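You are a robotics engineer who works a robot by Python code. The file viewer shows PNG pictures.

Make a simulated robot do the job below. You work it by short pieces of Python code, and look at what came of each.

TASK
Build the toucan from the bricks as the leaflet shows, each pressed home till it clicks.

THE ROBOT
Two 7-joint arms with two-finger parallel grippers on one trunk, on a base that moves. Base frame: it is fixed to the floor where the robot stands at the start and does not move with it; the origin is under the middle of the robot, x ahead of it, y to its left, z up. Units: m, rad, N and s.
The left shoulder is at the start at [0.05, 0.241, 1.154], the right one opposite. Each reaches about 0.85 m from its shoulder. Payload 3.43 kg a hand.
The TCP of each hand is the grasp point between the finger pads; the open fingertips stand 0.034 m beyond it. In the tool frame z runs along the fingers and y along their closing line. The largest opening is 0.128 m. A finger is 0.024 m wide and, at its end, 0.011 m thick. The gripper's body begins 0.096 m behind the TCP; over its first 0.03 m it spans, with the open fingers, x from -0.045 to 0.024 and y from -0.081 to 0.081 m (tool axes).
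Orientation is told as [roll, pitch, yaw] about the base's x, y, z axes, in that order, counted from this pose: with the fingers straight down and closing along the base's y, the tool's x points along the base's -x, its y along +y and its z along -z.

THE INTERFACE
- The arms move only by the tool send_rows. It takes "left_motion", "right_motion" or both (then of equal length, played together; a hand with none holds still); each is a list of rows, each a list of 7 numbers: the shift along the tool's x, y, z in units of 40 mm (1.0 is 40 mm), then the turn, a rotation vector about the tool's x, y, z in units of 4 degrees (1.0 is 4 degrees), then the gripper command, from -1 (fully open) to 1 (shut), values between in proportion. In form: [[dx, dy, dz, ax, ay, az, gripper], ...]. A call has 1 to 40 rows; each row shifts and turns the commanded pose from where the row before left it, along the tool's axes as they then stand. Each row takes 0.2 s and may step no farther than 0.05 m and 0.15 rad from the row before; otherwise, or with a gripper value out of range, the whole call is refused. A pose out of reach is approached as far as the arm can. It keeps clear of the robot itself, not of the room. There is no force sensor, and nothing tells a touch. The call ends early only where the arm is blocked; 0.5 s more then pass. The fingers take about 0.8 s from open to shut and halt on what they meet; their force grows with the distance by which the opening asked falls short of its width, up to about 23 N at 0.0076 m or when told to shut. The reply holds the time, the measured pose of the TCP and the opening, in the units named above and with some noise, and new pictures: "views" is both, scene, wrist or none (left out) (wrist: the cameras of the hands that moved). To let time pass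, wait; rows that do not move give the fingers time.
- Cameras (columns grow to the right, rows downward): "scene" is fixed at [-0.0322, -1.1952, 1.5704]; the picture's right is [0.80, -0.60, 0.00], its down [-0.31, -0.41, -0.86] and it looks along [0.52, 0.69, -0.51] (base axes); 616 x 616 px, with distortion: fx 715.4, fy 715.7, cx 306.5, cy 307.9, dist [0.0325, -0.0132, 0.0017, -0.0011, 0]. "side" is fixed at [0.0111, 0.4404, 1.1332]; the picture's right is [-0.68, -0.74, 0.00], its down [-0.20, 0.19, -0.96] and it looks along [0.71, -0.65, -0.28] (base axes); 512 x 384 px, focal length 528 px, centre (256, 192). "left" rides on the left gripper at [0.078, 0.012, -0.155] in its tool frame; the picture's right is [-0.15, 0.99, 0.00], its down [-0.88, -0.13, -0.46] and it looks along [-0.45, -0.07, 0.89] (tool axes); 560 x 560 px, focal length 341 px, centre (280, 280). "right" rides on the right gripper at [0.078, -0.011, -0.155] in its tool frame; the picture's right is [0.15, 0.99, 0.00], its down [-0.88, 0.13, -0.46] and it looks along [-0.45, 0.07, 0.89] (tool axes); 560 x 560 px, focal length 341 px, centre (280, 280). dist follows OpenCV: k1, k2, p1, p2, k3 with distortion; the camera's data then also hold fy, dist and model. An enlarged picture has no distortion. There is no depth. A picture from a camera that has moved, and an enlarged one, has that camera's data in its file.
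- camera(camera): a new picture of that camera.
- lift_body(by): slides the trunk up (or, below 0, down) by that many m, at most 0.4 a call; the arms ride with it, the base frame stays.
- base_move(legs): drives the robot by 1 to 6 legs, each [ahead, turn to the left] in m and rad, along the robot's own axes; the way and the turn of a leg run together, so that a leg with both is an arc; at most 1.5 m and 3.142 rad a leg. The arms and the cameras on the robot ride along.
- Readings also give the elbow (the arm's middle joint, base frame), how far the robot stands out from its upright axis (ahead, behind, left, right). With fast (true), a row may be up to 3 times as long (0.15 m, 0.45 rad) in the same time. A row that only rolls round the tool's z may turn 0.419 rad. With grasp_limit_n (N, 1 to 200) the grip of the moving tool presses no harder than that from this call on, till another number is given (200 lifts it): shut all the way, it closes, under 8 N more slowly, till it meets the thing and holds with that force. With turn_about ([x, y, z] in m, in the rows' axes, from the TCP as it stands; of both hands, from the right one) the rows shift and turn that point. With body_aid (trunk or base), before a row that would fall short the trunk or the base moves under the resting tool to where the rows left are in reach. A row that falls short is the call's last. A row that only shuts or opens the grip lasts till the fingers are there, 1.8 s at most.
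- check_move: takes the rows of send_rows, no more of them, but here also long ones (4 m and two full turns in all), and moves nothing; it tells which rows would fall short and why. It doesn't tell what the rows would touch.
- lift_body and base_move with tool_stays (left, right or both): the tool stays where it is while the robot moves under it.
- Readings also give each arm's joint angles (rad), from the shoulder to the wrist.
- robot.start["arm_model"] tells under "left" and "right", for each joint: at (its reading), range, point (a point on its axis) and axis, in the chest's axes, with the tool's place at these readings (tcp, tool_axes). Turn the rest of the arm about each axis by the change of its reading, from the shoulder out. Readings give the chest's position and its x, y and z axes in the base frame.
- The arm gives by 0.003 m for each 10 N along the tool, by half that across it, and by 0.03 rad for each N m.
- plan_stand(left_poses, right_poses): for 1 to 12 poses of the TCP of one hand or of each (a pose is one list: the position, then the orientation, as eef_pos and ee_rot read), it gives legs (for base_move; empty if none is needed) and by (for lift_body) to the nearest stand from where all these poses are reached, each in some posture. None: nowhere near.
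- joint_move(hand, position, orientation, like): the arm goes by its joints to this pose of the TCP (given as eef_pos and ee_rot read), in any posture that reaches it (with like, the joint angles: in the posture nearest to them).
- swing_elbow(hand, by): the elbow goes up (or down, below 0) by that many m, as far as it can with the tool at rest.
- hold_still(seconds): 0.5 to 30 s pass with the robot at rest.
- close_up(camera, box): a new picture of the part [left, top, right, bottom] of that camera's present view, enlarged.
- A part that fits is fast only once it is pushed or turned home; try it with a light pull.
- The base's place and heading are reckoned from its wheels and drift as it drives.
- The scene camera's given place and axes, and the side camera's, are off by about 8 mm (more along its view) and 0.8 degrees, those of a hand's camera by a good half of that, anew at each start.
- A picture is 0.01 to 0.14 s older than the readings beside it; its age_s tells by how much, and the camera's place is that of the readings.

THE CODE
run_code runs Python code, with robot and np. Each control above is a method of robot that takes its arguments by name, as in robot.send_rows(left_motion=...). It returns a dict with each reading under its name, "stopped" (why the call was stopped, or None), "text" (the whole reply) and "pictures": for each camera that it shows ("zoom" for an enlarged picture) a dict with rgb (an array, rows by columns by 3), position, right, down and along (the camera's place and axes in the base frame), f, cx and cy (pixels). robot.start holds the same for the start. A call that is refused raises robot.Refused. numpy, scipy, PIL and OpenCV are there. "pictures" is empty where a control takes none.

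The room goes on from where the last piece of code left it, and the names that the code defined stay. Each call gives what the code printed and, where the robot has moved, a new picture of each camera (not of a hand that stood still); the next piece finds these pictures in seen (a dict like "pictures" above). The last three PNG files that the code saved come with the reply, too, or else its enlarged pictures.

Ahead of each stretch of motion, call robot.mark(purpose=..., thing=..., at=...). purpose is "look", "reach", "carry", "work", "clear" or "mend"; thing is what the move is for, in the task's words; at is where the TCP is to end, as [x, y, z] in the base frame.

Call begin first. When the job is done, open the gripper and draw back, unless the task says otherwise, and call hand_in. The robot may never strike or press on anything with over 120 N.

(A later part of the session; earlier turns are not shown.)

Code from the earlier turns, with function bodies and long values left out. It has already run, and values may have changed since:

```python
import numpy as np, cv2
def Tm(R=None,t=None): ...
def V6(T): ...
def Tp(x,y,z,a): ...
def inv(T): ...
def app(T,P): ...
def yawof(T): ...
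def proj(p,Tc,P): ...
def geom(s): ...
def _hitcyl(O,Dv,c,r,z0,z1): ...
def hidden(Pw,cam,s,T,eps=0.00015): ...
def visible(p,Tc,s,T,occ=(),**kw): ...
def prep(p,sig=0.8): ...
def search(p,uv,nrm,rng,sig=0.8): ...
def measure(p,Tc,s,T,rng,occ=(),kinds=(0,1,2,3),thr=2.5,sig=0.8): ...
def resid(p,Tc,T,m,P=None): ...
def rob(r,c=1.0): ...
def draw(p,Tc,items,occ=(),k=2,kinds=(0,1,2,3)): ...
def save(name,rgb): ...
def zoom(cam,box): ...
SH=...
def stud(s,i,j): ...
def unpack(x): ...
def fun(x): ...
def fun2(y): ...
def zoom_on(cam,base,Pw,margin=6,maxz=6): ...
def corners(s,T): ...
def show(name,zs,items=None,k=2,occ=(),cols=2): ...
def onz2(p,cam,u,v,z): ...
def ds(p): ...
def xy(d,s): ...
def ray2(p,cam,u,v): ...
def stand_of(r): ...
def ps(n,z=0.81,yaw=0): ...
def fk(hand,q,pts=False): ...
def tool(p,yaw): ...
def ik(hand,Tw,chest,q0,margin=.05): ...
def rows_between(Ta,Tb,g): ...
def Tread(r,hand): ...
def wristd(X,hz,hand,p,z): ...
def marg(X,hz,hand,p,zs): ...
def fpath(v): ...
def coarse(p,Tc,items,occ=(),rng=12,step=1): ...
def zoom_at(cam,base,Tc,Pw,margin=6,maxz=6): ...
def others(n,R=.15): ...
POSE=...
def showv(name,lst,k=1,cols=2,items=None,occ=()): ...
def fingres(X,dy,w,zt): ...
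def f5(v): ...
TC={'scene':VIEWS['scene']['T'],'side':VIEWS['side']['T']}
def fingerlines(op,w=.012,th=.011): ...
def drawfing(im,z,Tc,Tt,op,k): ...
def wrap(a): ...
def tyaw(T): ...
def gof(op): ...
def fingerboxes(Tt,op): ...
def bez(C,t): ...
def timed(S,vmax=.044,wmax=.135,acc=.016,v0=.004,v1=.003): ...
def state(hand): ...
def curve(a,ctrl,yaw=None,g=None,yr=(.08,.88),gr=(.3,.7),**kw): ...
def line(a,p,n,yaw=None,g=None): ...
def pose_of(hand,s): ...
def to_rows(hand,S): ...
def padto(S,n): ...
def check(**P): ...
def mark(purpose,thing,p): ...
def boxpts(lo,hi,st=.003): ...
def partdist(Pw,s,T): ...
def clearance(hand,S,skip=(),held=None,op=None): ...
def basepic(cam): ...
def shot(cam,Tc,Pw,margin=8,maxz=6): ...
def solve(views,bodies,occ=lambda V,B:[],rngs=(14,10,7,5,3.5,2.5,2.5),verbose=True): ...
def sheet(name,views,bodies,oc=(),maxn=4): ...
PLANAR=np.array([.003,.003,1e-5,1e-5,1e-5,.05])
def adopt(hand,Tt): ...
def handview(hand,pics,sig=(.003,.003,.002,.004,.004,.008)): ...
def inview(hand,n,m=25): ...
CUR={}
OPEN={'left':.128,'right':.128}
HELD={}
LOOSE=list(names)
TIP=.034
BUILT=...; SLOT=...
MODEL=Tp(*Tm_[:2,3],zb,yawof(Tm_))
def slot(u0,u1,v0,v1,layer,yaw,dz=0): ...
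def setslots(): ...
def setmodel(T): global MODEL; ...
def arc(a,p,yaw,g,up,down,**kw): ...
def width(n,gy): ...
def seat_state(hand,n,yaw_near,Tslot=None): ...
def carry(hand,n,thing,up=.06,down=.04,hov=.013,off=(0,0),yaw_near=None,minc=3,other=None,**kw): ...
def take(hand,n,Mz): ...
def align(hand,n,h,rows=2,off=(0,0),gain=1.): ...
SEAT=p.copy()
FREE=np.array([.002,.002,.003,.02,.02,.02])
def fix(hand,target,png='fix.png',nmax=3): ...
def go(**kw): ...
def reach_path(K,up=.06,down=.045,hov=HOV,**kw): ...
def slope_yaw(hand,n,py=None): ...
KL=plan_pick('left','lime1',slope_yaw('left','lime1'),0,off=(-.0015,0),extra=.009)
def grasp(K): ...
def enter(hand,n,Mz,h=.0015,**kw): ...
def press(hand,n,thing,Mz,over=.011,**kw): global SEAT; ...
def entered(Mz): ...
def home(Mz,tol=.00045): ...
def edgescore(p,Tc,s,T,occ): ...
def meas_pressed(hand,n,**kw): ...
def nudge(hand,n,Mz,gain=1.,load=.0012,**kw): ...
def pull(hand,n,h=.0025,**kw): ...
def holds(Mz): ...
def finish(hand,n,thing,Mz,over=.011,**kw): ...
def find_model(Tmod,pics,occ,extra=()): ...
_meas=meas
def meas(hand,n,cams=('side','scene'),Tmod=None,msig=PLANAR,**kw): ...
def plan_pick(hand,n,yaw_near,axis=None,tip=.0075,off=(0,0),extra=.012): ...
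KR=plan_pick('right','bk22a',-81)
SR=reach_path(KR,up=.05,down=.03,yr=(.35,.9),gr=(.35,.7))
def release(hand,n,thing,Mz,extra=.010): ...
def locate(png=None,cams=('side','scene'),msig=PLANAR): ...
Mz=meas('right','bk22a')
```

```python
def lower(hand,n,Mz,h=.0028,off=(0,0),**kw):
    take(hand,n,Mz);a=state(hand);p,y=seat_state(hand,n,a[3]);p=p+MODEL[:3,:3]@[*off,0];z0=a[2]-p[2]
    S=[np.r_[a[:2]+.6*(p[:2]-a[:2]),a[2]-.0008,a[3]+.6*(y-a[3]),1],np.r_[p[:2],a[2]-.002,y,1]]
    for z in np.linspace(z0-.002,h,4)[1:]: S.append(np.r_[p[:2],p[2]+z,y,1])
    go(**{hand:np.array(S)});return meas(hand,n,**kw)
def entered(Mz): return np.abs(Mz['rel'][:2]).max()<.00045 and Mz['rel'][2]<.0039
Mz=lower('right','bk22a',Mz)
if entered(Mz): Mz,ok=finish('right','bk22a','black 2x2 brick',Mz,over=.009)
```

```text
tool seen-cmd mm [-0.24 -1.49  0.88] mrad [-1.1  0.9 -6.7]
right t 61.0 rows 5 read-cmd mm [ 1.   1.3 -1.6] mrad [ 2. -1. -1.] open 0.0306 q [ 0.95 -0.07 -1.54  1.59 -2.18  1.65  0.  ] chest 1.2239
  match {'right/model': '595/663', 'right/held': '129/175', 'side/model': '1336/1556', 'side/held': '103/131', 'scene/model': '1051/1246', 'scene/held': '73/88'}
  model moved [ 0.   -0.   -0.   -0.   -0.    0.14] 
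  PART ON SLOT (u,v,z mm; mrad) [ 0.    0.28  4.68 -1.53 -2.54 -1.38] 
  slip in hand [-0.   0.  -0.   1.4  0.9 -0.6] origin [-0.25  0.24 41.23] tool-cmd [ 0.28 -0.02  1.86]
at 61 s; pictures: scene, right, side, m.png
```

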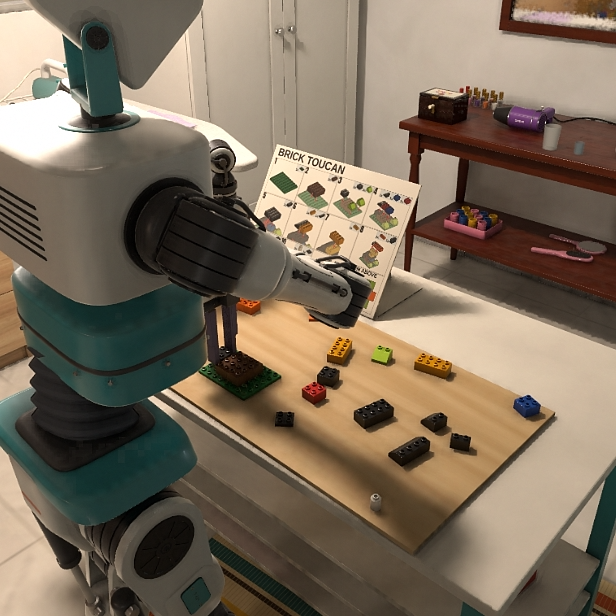

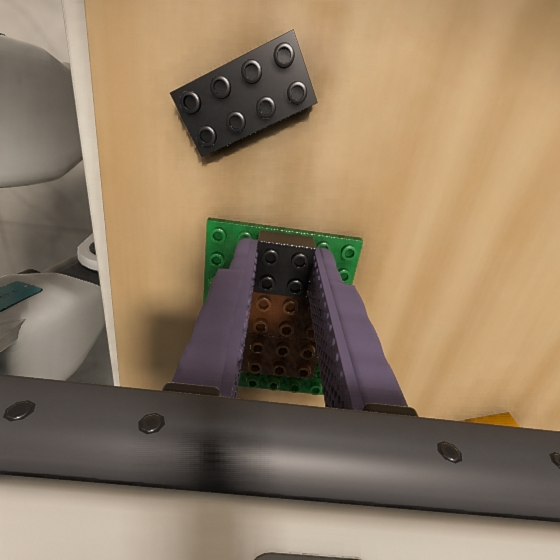

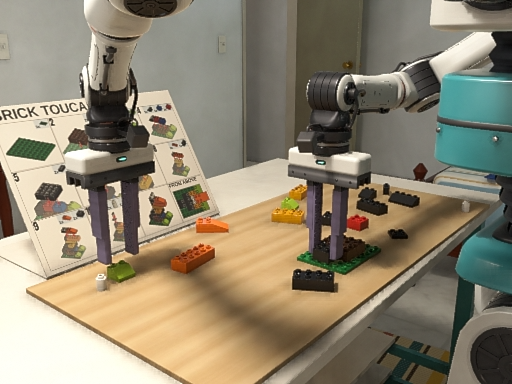

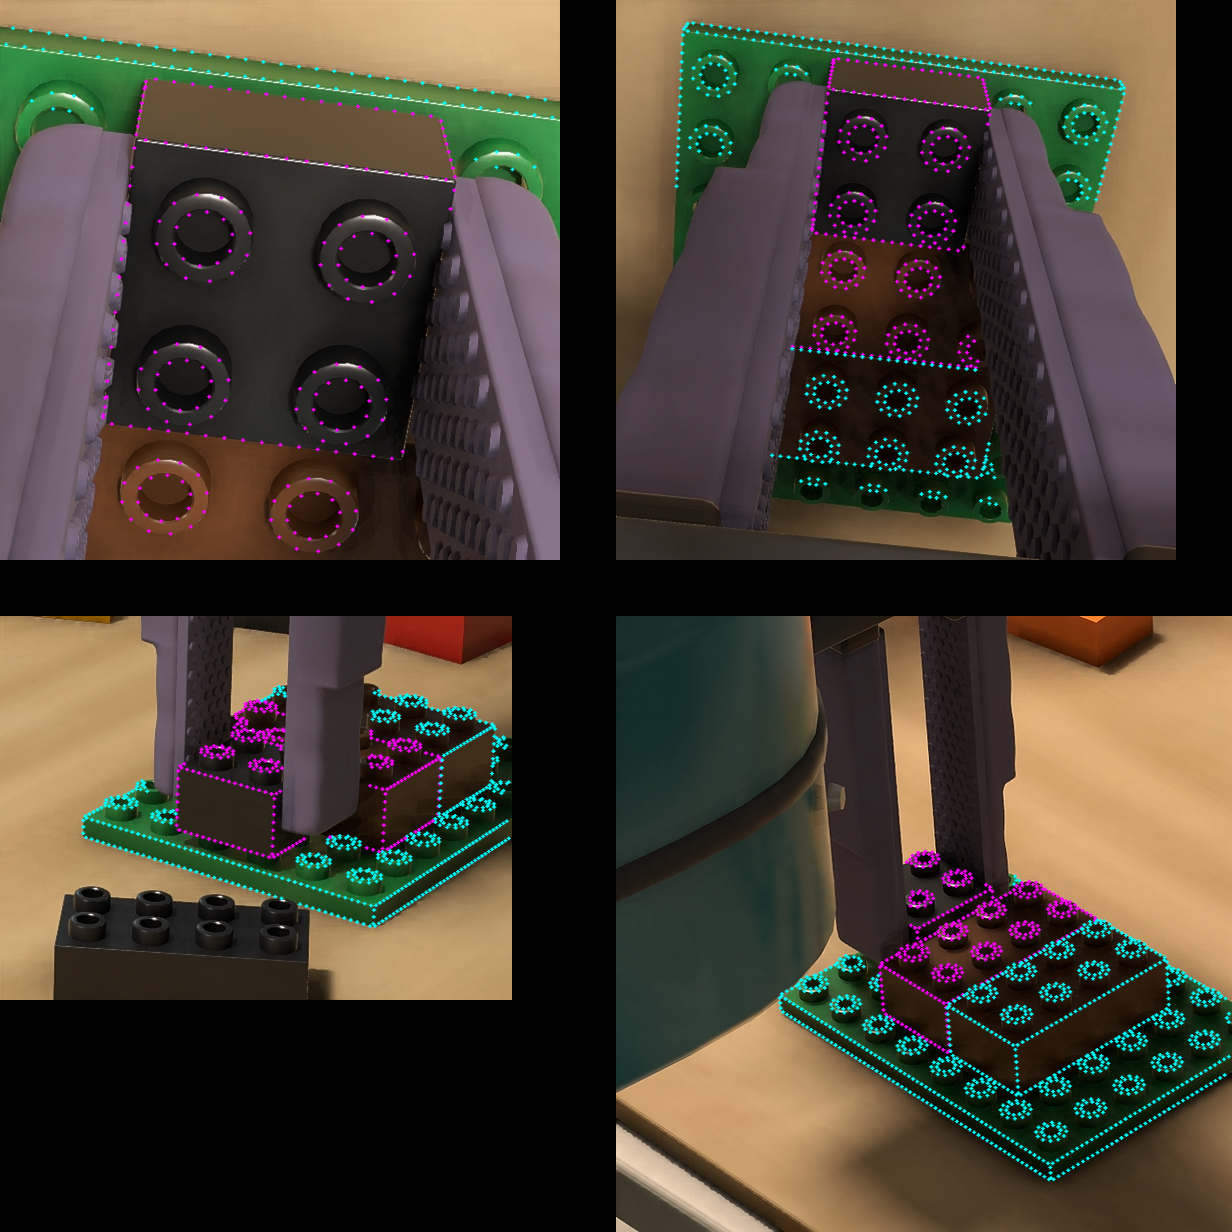

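```python
def entered(Mz): return np.abs(Mz['rel'][:2]).max()<.00052 and Mz['rel'][2]<.0052
Mz,ok=finish('right','bk22a','black 2x2 brick',Mz,over=.009)
```

```text
(resting on the studs)
  tool-cmd [ 0.28 -0.02  1.86]
right t 62.0 rows 4 read-cmd mm [ 0.8  0.9 -9.2] mrad [ 3. -0. -2.] open 0.0306 q [ 0.95 -0.07 -1.55  1.58 -2.19  1.63 -0.  ] chest 1.225
  match {'right/model': '544/605', 'right/held': '133/175', 'side/model': '1279/1510', 'side/held': '112/129', 'scene/model': '1063/1234', 'scene/held': '64/80'}
  model moved [ 0.03  0.26 -0.   -0.   -0.   -2.01] 
  PART ON SLOT (u,v,z mm; mrad) [-0.01  0.05  0.15 -0.23 -2.66  1.09] 
  slip in hand [ 0.   0.   0.1  0.  -4.  -0.9] origin [-0.35  0.3  41.29] tool-cmd [ 0.34 -0.04  9.21]
right t 63.1 rows 3 read-cmd mm [ 1.3  0.8 -0.7] mrad [ 1. -0. -1.] open 0.0306 q [ 0.96 -0.07 -1.54  1.59 -2.18  1.64  0.  ] chest 1.2233
  match {'right/model': '554/607', 'right/held': '124/175', 'side/model': '1278/1514', 'side/held': '112/127', 'scene/model': '1068/1231', 'scene/held': '59/79'}
  model moved [-0.02  0.04  2.96 -1.07 -4.12 -1.26] 
  PART ON SLOT (u,v,z mm; mrad) [0.01 0.12 0.09 2.77 0.66 3.93] 
  slip in hand [-0.  -0.   0.1 -2.1 -3.5 -2.9] origin [-0.39  0.36 41.37] tool-cmd [ 0.44 -0.43  0.5 ]
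HOLDS
at 63 s; pictures: scene, side, m.png
```

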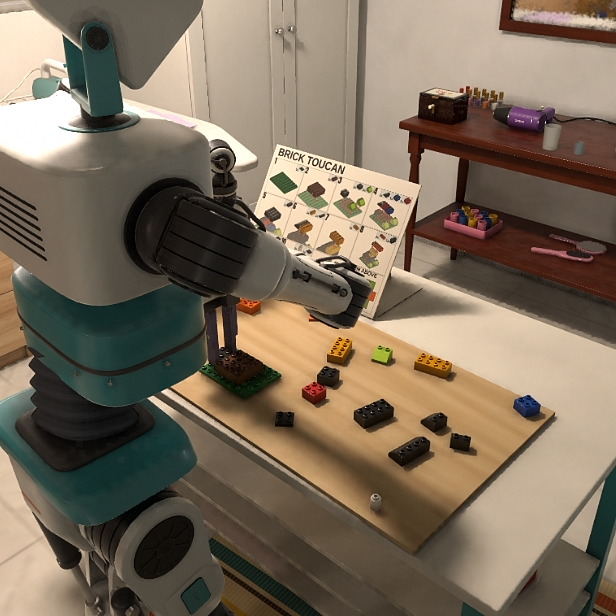

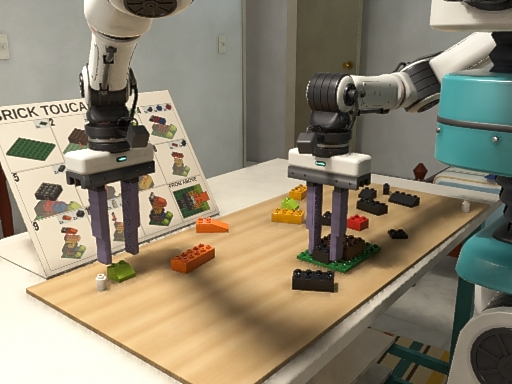

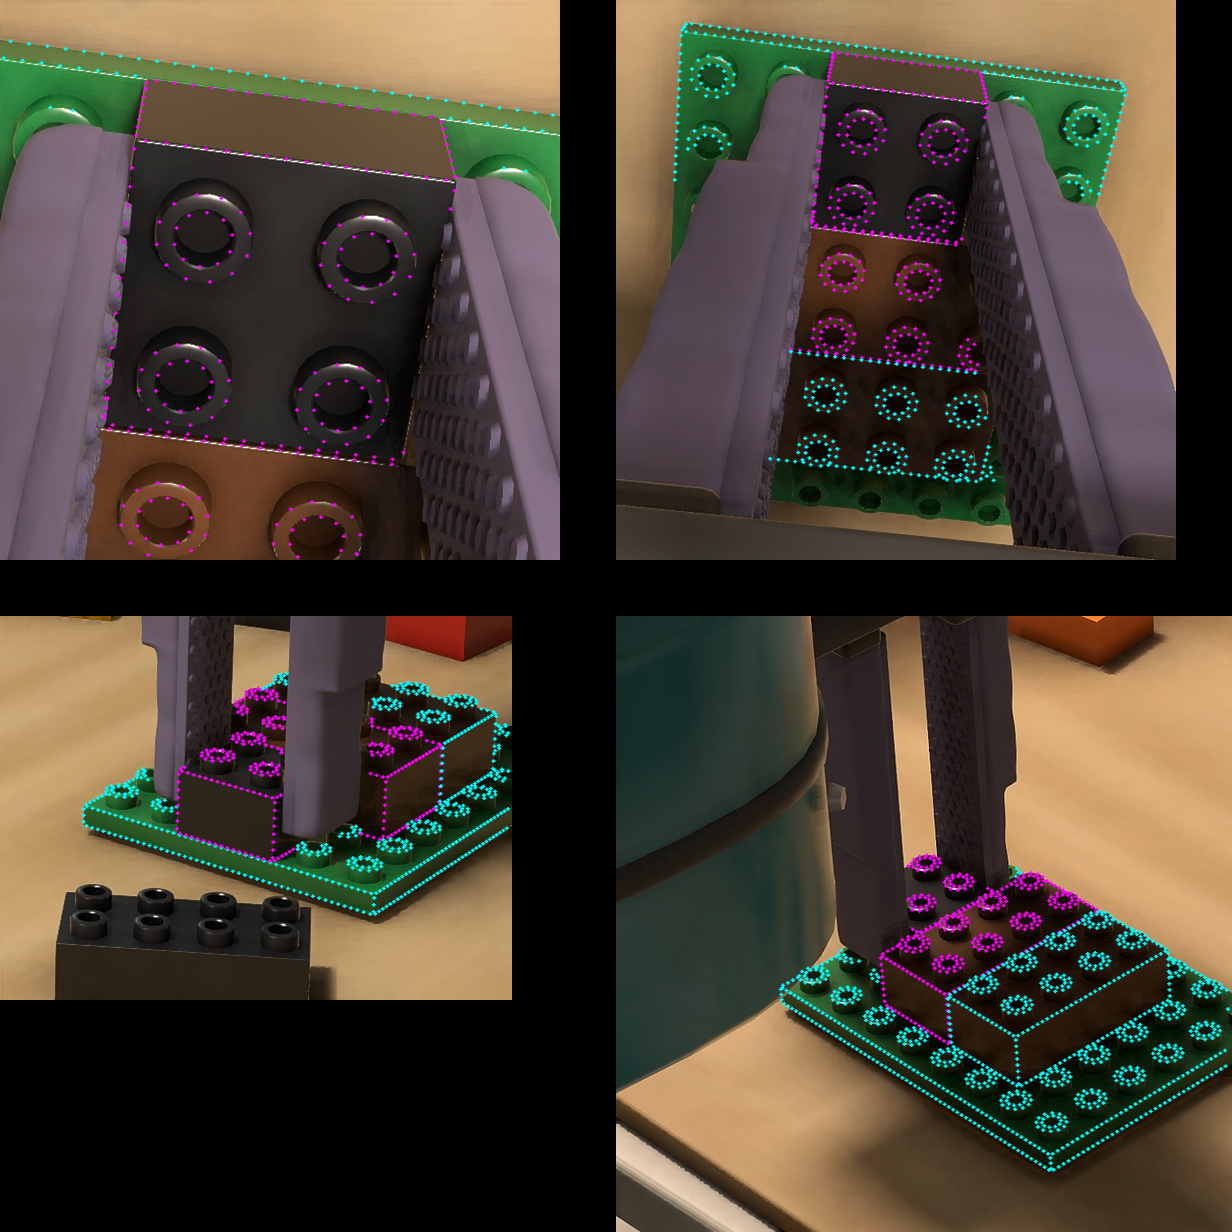

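```python
release('right','bk22a','black 2x2 brick',Mz)
KR=plan_pick('right','lime2',slope_yaw('right','lime2'),0,off=(-.001,0));SR=reach_path(KR,up=.06,down=.04)
ck=check(right=SR);print(ck);assert 'every row' in ck
mark('reach','lime slope',KR['p']);go(right=SR)
fix('left','lime1');mark('reach','lime slope',KL['p']);grasp(KL)
carry('left','lime1','lime slope',up=.07,down=.05,off=(.005,0))
Mz=meas('left','lime1')
```

```text
located: moved [ 0.56 -0.35 -0.    0.    0.   -0.44] at [ 0.502  -0.3221] [[804, 940], [1181, 1373]]
right lime2 16 turn -74 path {'plate': (2.1, 0), 'brown1': (3.9, 1), 'bk22a': (4.7, 1), 'lime2': (11.7, 16)}
   at grasp {'lime2': (6.3, 0)}
every row is in reach
right t 68.4 rows 16 read-cmd mm [ 0.4 -0.7 -2.7] mrad [-1. -3. -5.] open 0.0425 q [ 1.03  0.26 -1.15  1.18 -2.15  1.59  0.46] chest 1.2231
  match {'left/lime1': '105/178', 'left/white1': '69/95'}
  tool seen-cmd mm [-0.83  0.1  -0.15] mrad [ 0.1 -0.2 -1. ]
left t 70.2 rows 1 read-cmd mm [-0.5 -0.7  0.3] mrad [-3. -0.  9.] open 0.0308 q [ 1.47  0.81 -2.01  1.27 -1.48  1.06 -2.65] chest 1.2231
19 every row is in reach {'white1': (9.3, 0), 'brown2': (5.5, 17), 'plate': (8.8, 19)} turn 90
left t 74.5 rows 19 read-cmd mm [-1.1 -1.3  0.5] mrad [2. 2. 2.] open 0.0308 q [ 1.44  0.18 -1.97  1.81 -1.81  1.2   0.17] chest 1.2271
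  match {'left/model': '716/866', 'left/held': '99/141', 'side/model': '1914/2370', 'side/held': '82/92', 'scene/model': '946/1055', 'scene/held': '86/98'}
  model moved [-0.12  0.01  0.    0.    0.   -0.26] 
  PART ON SLOT (u,v,z mm; mrad) [ 5.33  0.46 14.87 -0.07 -6.55 -9.79] 
  slip in hand [-0.   0.2 -1.   0.8  6.3  3.5] origin [ 1.71  0.15 40.48] tool-cmd [0.65 0.09 0.85]
at 74 s; pictures: scene, right, left, side, fix.png, m.png
```

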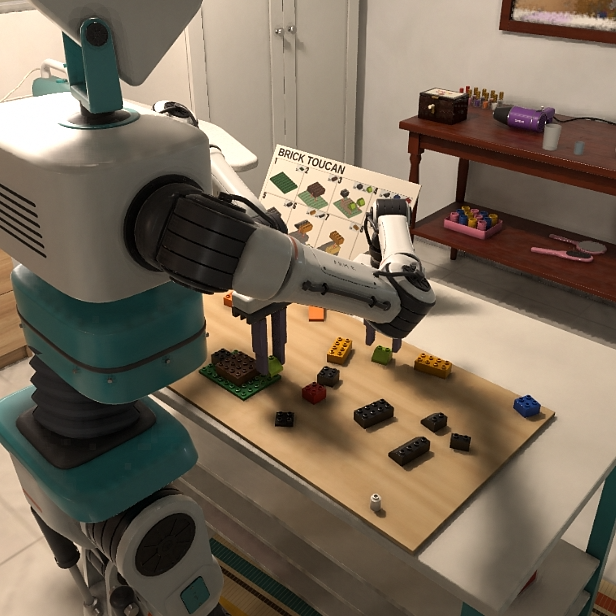

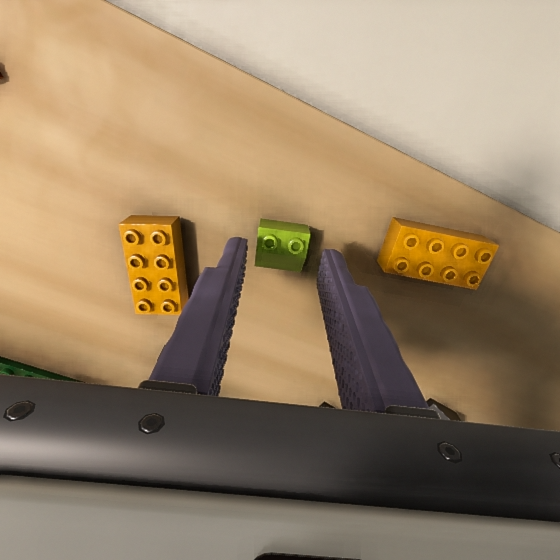

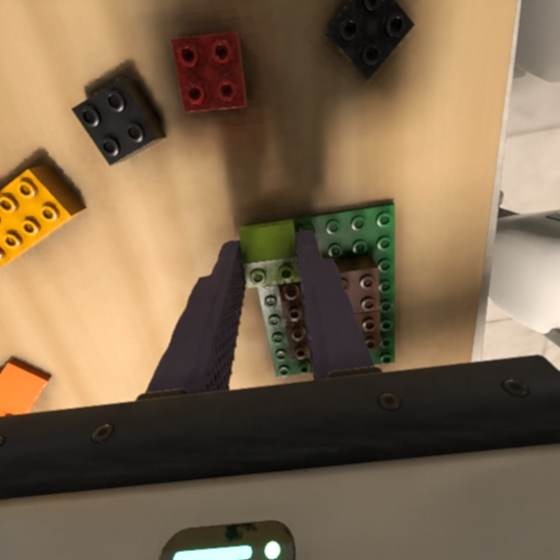

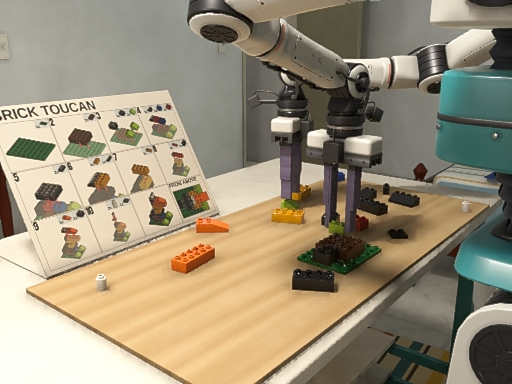

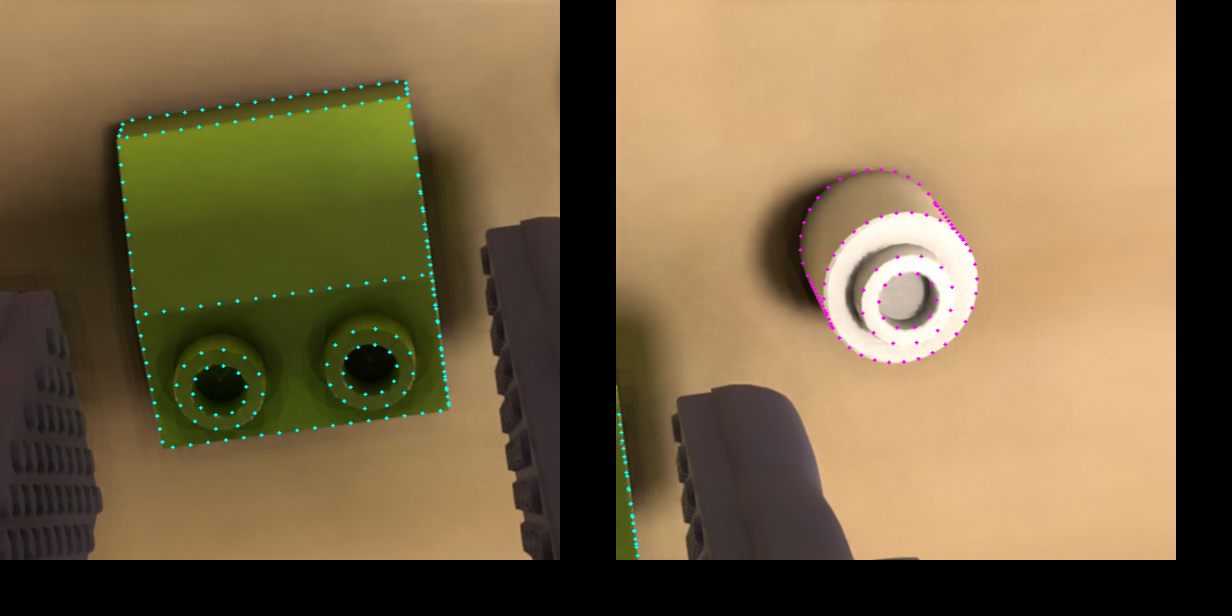

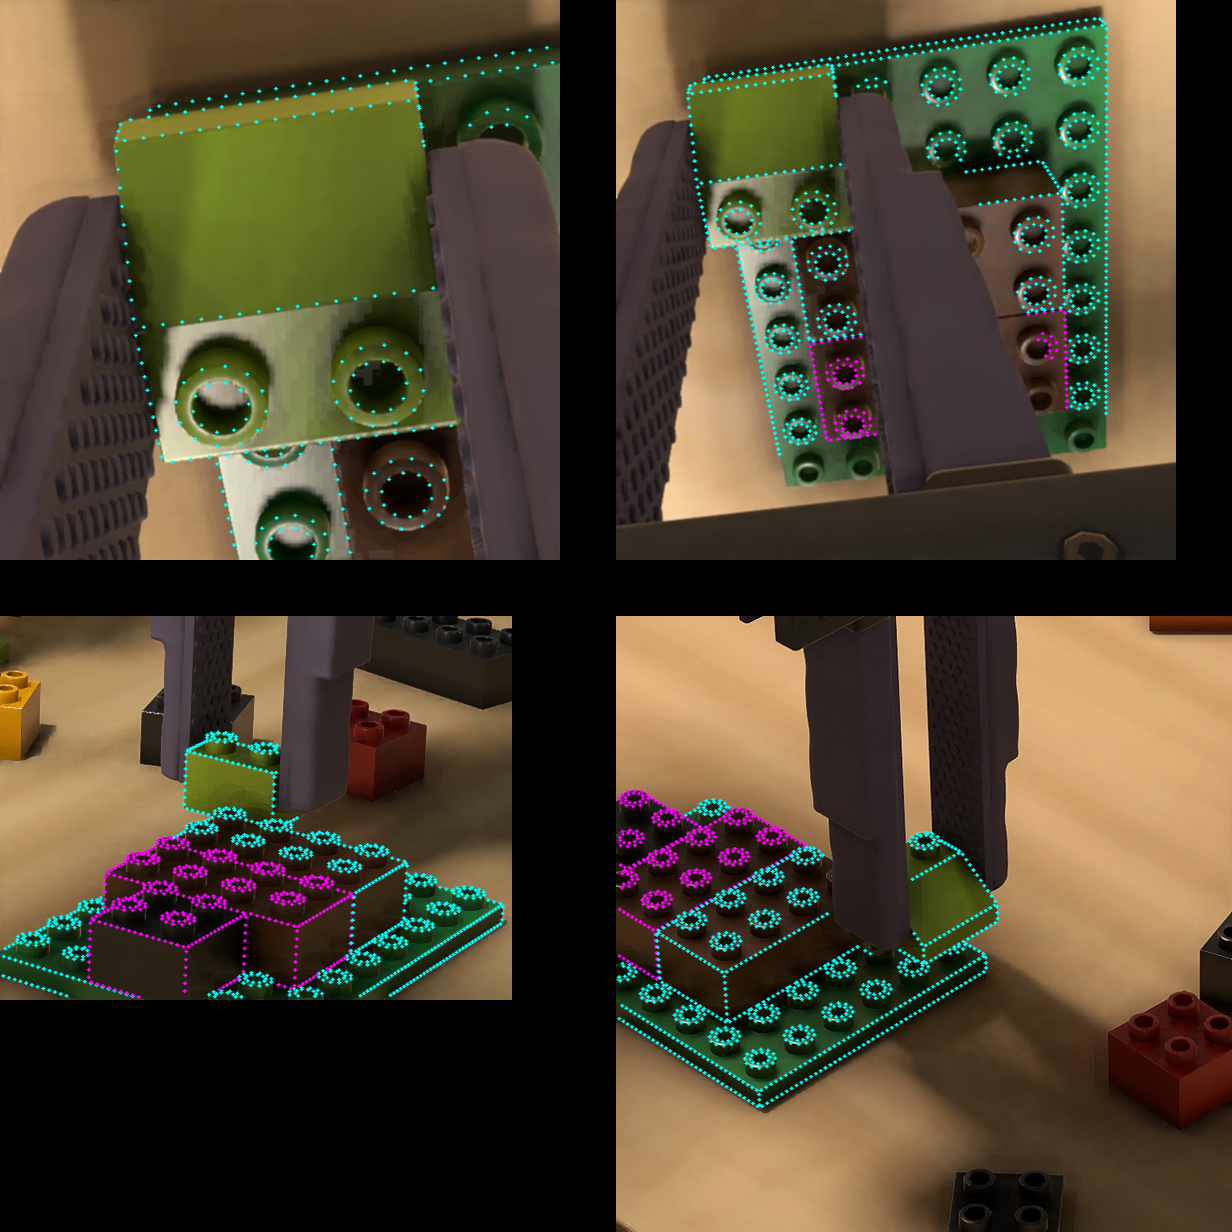

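```python
def seat(hand,n,thing,Mz,over=.009,**kw):
    Mz=lower(hand,n,Mz,**kw)
    if not entered(Mz) and np.abs(Mz['rel'][:2]).max()<.002: Mz=nudge(hand,n,Mz,**kw)
    if not entered(Mz): print('NOT ENTERED');return Mz,False
    return finish(hand,n,thing,Mz,over,**kw)
Mz,ok=seat('left','lime1','lime slope',Mz)
```

```text
tool seen-cmd mm [ 0.   -0.65 -0.85] mrad [-0.8  0.3  6.6]
left t 75.7 rows 5 read-cmd mm [-0.6  0.7 -0.1] mrad [ 3. -1. -4.] open 0.0308 q [ 1.42  0.19 -1.99  1.81 -1.84  1.18  0.18] chest 1.2272
  match {'left/model': '711/880', 'left/held': '95/141', 'side/model': '1993/2451', 'side/held': '63/77', 'scene/model': '909/1027', 'scene/held': '80/96'}
  model moved [ 0.04 -0.32  0.   -0.    0.   -1.13] 
  PART ON SLOT (u,v,z mm; mrad) [  0.17  -0.16   3.96   3.1  -13.55   8.33] 
  slip in hand [-0.2  0.1  0.1  2.5  6.8 -0.9] origin [ 1.78  0.16 40.52] tool-cmd [-0.56 -0.26  1.21]
  (resting on the studs)
  tool-cmd [-0.56 -0.26  1.21]
left t 76.6 rows 4 read-cmd mm [ -0.5   0.6 -10. ] mrad [ 4.  4. -2.] open 0.0309 q [ 1.41  0.19 -1.99  1.8  -1.85  1.18  0.18] chest 1.2285
  match {'left/model': '671/840', 'left/held': '80/156', 'side/model': '2001/2461', 'side/held': '51/65', 'scene/model': '890/998', 'scene/held': '84/96'}
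  model moved [ 0.55 -0.68  0.   -0.    0.    7.24] 
  PART ON SLOT (u,v,z mm; mrad) [  0.26  -0.06   0.19   5.88 -17.13  -4.36] 
  slip in hand [-0.3 -0.   0.1  1.5  4.5  3.6] origin [ 1.66  0.07 40.64] tool-cmd [-0.82 -0.89  9.31]
left t 77.7 rows 3 read-cmd mm [0.1 2.1 0.9] mrad [ 2.  6. -6.] open 0.0308 q [ 1.44  0.19 -2.    1.82 -1.83  1.16  0.19] chest 1.2248
  match {'left/model': '668/836', 'left/held': '83/140', 'side/model': '1967/2458', 'side/held': '49/65', 'scene/model': '892/996', 'scene/held': '85/96'}
  model moved [-1.02 -1.39  0.59 -3.71  0.61  1.31] 
  PART ON SLOT (u,v,z mm; mrad) [  0.29  -0.03   0.18   5.74 -14.87  -3.56] 
  slip in hand [-0.3 -0.1  0.  -1.1  1.2  2.4] origin [ 1.58  0.13 40.55] tool-cmd [-0.62 -0.87 -1.85]
CHECK THE PULL
at 78 s; pictures: scene, left, side, m.png
```

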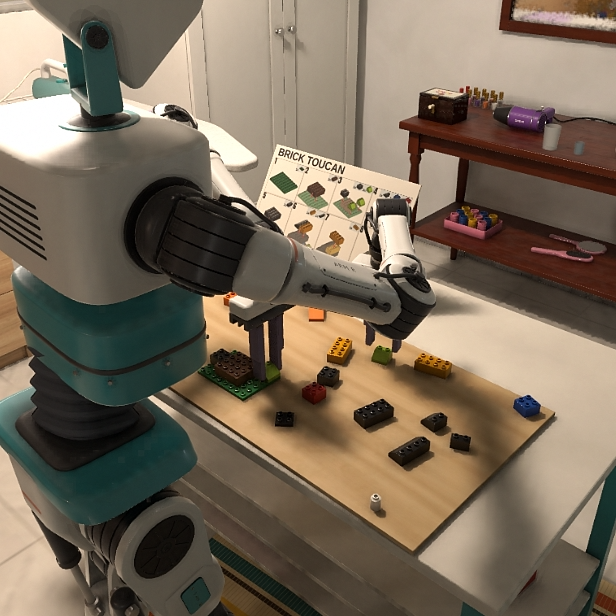

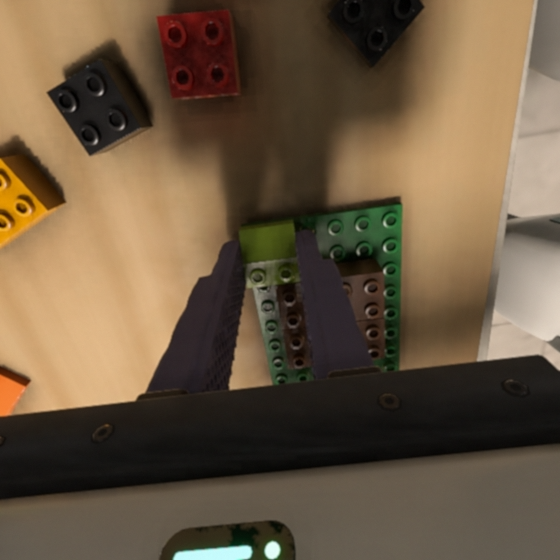

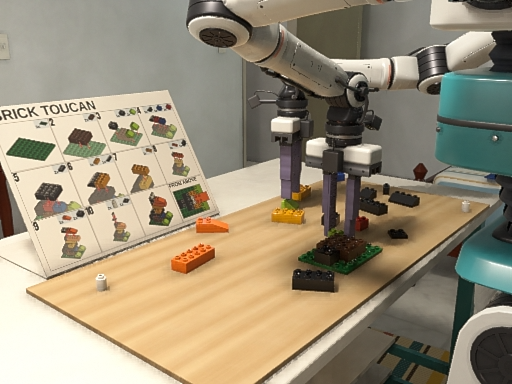

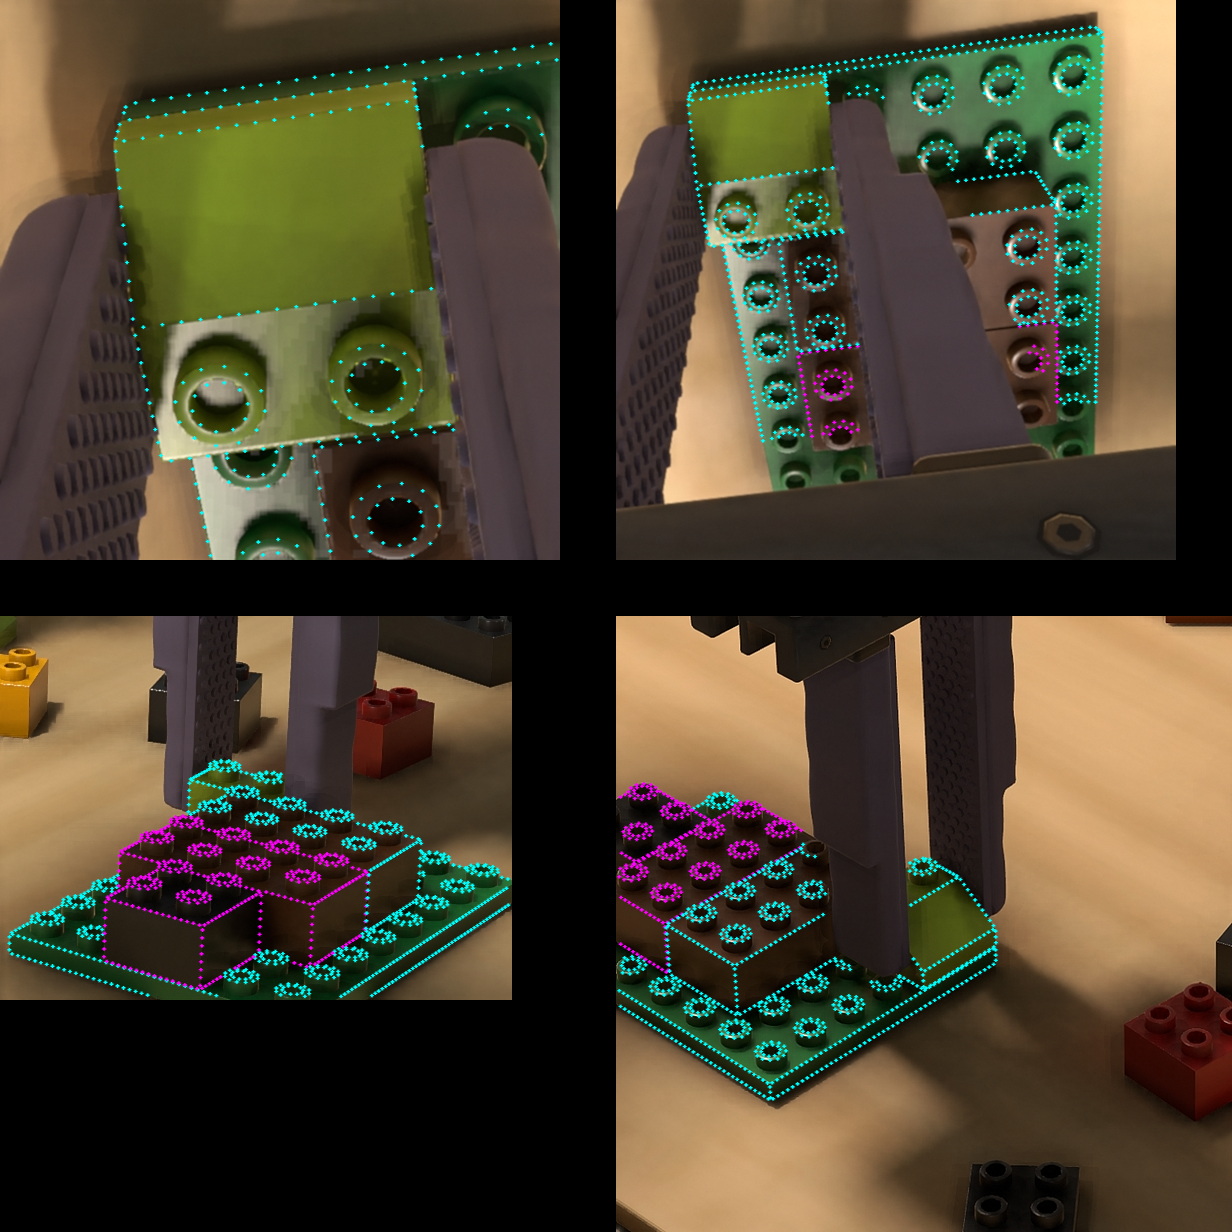

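```python
def pull_more(hand,n,Mz,d=.0015,**kw):
    a=state(hand);go(**{hand:line(a,a[:3]+[0,0,d],1)})
    Mz=meas(hand,n,Tmod=Tm(None,[0,0,d])@Mz['Tm'],msig=FREE,**kw);Mz['n']=n;ok=holds(Mz);print('HOLDS' if ok else 'CHECK THE PULL');return Mz,ok
Mz,ok=pull_more('left','lime1',Mz)
def pull(hand,n,h=.0032,**kw):
    a=state(hand);go(**{hand:line(a,[*a[:2],SEAT[2]+h],3)})
    return meas(hand,n,Tmod=Tm(None,[0,0,h-.0005])@MODEL,msig=FREE,**kw)
```

```text
left t 78.3 rows 1 read-cmd mm [-1.   1.7  0.7] mrad [-2. -1. -4.] open 0.0308 q [ 1.44  0.19 -2.    1.81 -1.82  1.17  0.18] chest 1.225
  match {'left/model': '688/836', 'left/held': '74/140', 'side/model': '1963/2466', 'side/held': '51/65', 'scene/model': '890/979', 'scene/held': '87/96'}
  model moved [-1.09 -1.22  2.95 -3.68  1.23  1.36] 
  PART ON SLOT (u,v,z mm; mrad) [ 0.24 -0.06  0.18  5.17 -8.68 -2.79] 
  slip in hand [ 0.  -0.  -0.1 -1.4 -5.6  2.2] origin [ 1.59  0.16 40.45] tool-cmd [-2.04  0.02 -1.12]
HOLDS
at 78 s; pictures: scene, side, m.png
```

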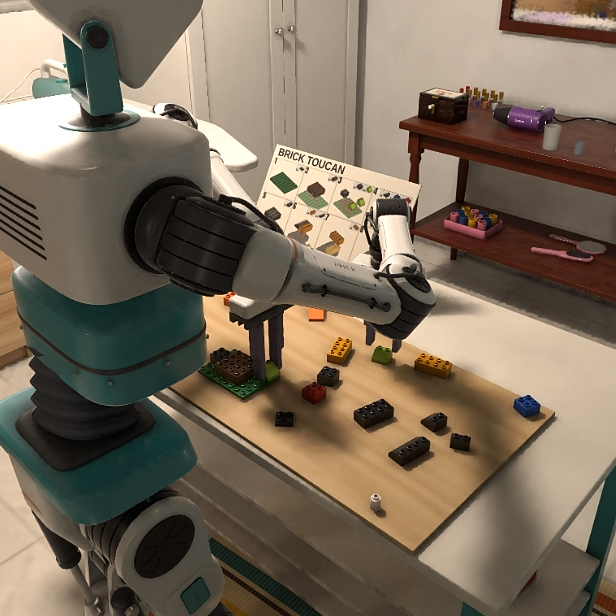

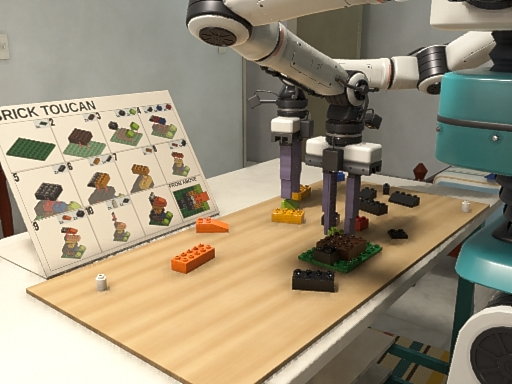

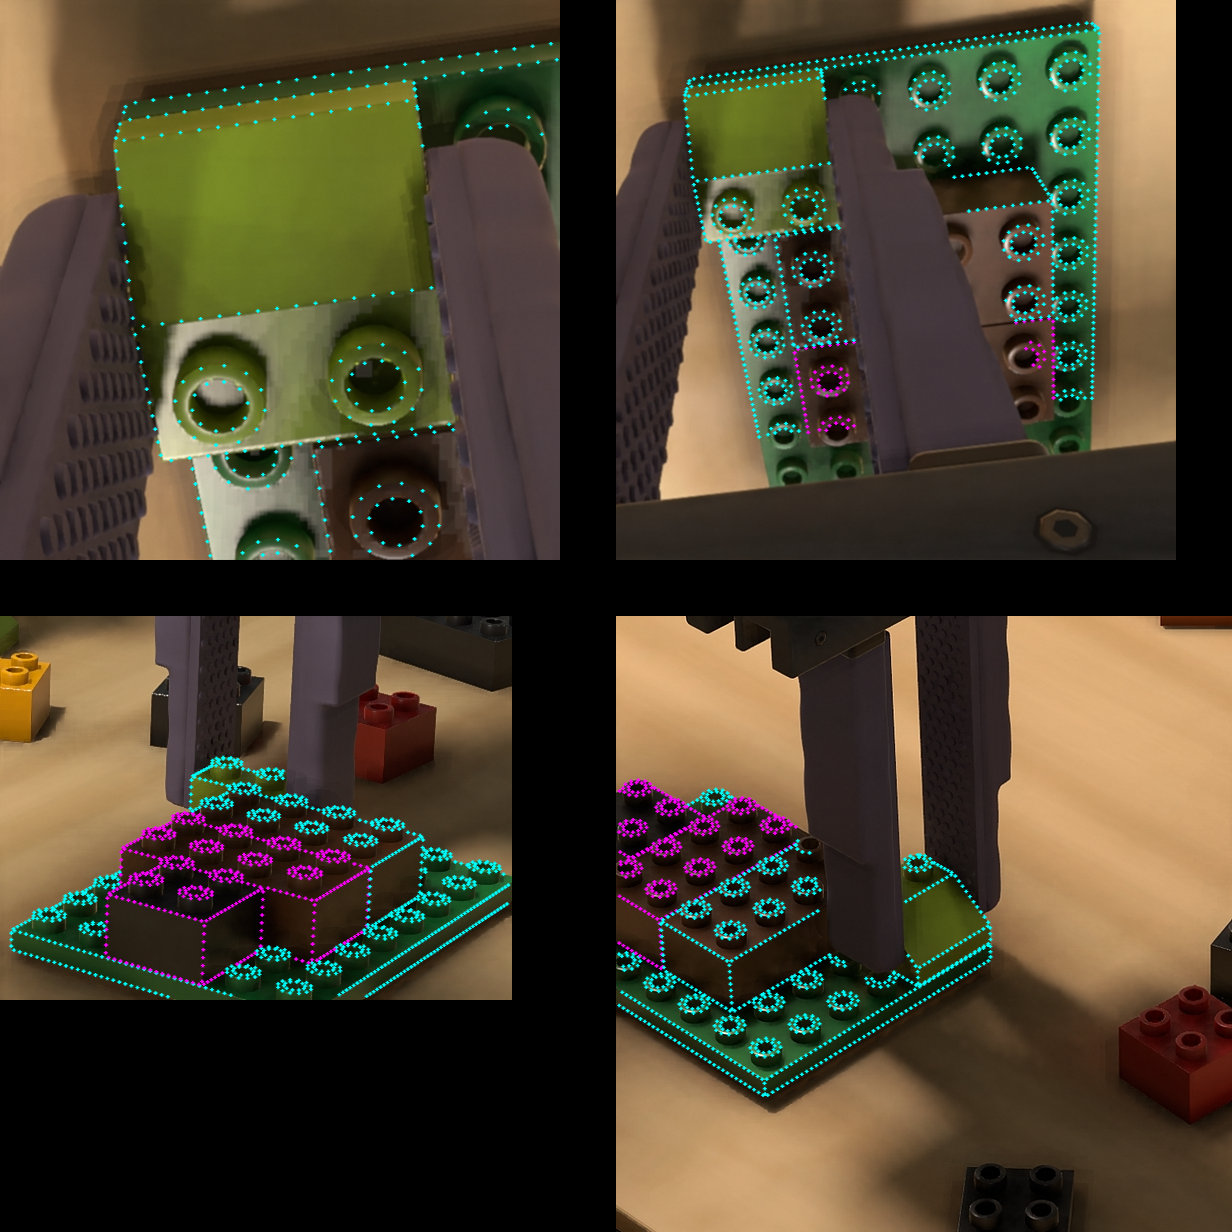

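```python
def retreat(hand,p,yaw,g,up=.06,**kw):
    a=state(hand);p=np.array(p);S=curve(a,[a[:3]+[0,0,up*.65],a[:3]+[0,0,up],p],yaw=yaw,g=g,**{**dict(yr=(.25,.95),gr=(.3,.8)),**kw})
    print('retreat',len(S),clearance(hand,S));return S
release('left','lime1','lime slope',Mz)
KL=plan_pick('left','bk24a',129,90);PARK=np.r_[xy(.58,0.02),.88]
SL=retreat('left',PARK,KL['yaw'],KL['g']);ck=check(left=SL);assert 'every row' in ck,ck
mark('clear','lime slope',PARK);go(left=SL)
fix('right','lime2');mark('reach','second lime slope',KR['p']);grasp(KR)
carry('right','lime2','second lime slope',up=.06,down=.05,off=(.005,0))
Mz=meas('right','lime2')
```

```text
located: moved [-1.25 -1.25  0.    0.    0.    0.66] at [ 0.4998 -0.3213] [[1103, 1340], [1170, 1305]]
retreat 13 {'plate': (2.8, 0), 'brown2': (2.4, 1), 'lime1': (3.3, 0)}
left t 82.7 rows 13 read-cmd mm [-1.9  2.6 -1.1] mrad [ 0.  2. -3.] open 0.0753 q [ 1.7   1.39 -2.09  1.99 -1.72  1.2  -0.36] chest 1.2246
  match {'right/lime2': '122/167', 'right/yela': '266/308', 'right/yelb': '186/344'}
  tool seen-cmd mm [-0.66  1.02 -0.78] mrad [-1.4  0.6 -1.4]
right t 84.9 rows 1 read-cmd mm [ 1.8 -1.1 -0.1] mrad [-1. -3. -0.] open 0.0306 q [ 1.    0.23 -1.15  1.11 -2.18  1.55  0.44] chest 1.2246
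16 every row is in reach {'brown2': (5.6, 15), 'plate': (8.8, 16)} turn 74
right t 88.5 rows 16 read-cmd mm [ 3.5  2.2 -1.8] mrad [ 3. -2. -1.] open 0.0306 q [ 0.94  0.25 -1.56  1.99 -2.18  1.68  0.08] chest 1.2234
  match {'right/model': '1394/1657', 'right/held': '109/151', 'side/model': '2123/2297', 'side/held': '91/95', 'scene/model': '742/801', 'scene/held': '85/90'}
  model moved [-0.1   0.04  0.   -0.   -0.    0.04] 
  PART ON SLOT (u,v,z mm; mrad) [ 4.14  1.18 13.7  -3.73 -1.26  2.55] 
  slip in hand [-1.5  0.5  0.4  7.  -3.5 -3. ] origin [-2.64  0.2  41.9 ] tool-cmd [0.49 2.61 1.11]
at 89 s; pictures: scene, right, left, side, fix.png, m.png
```

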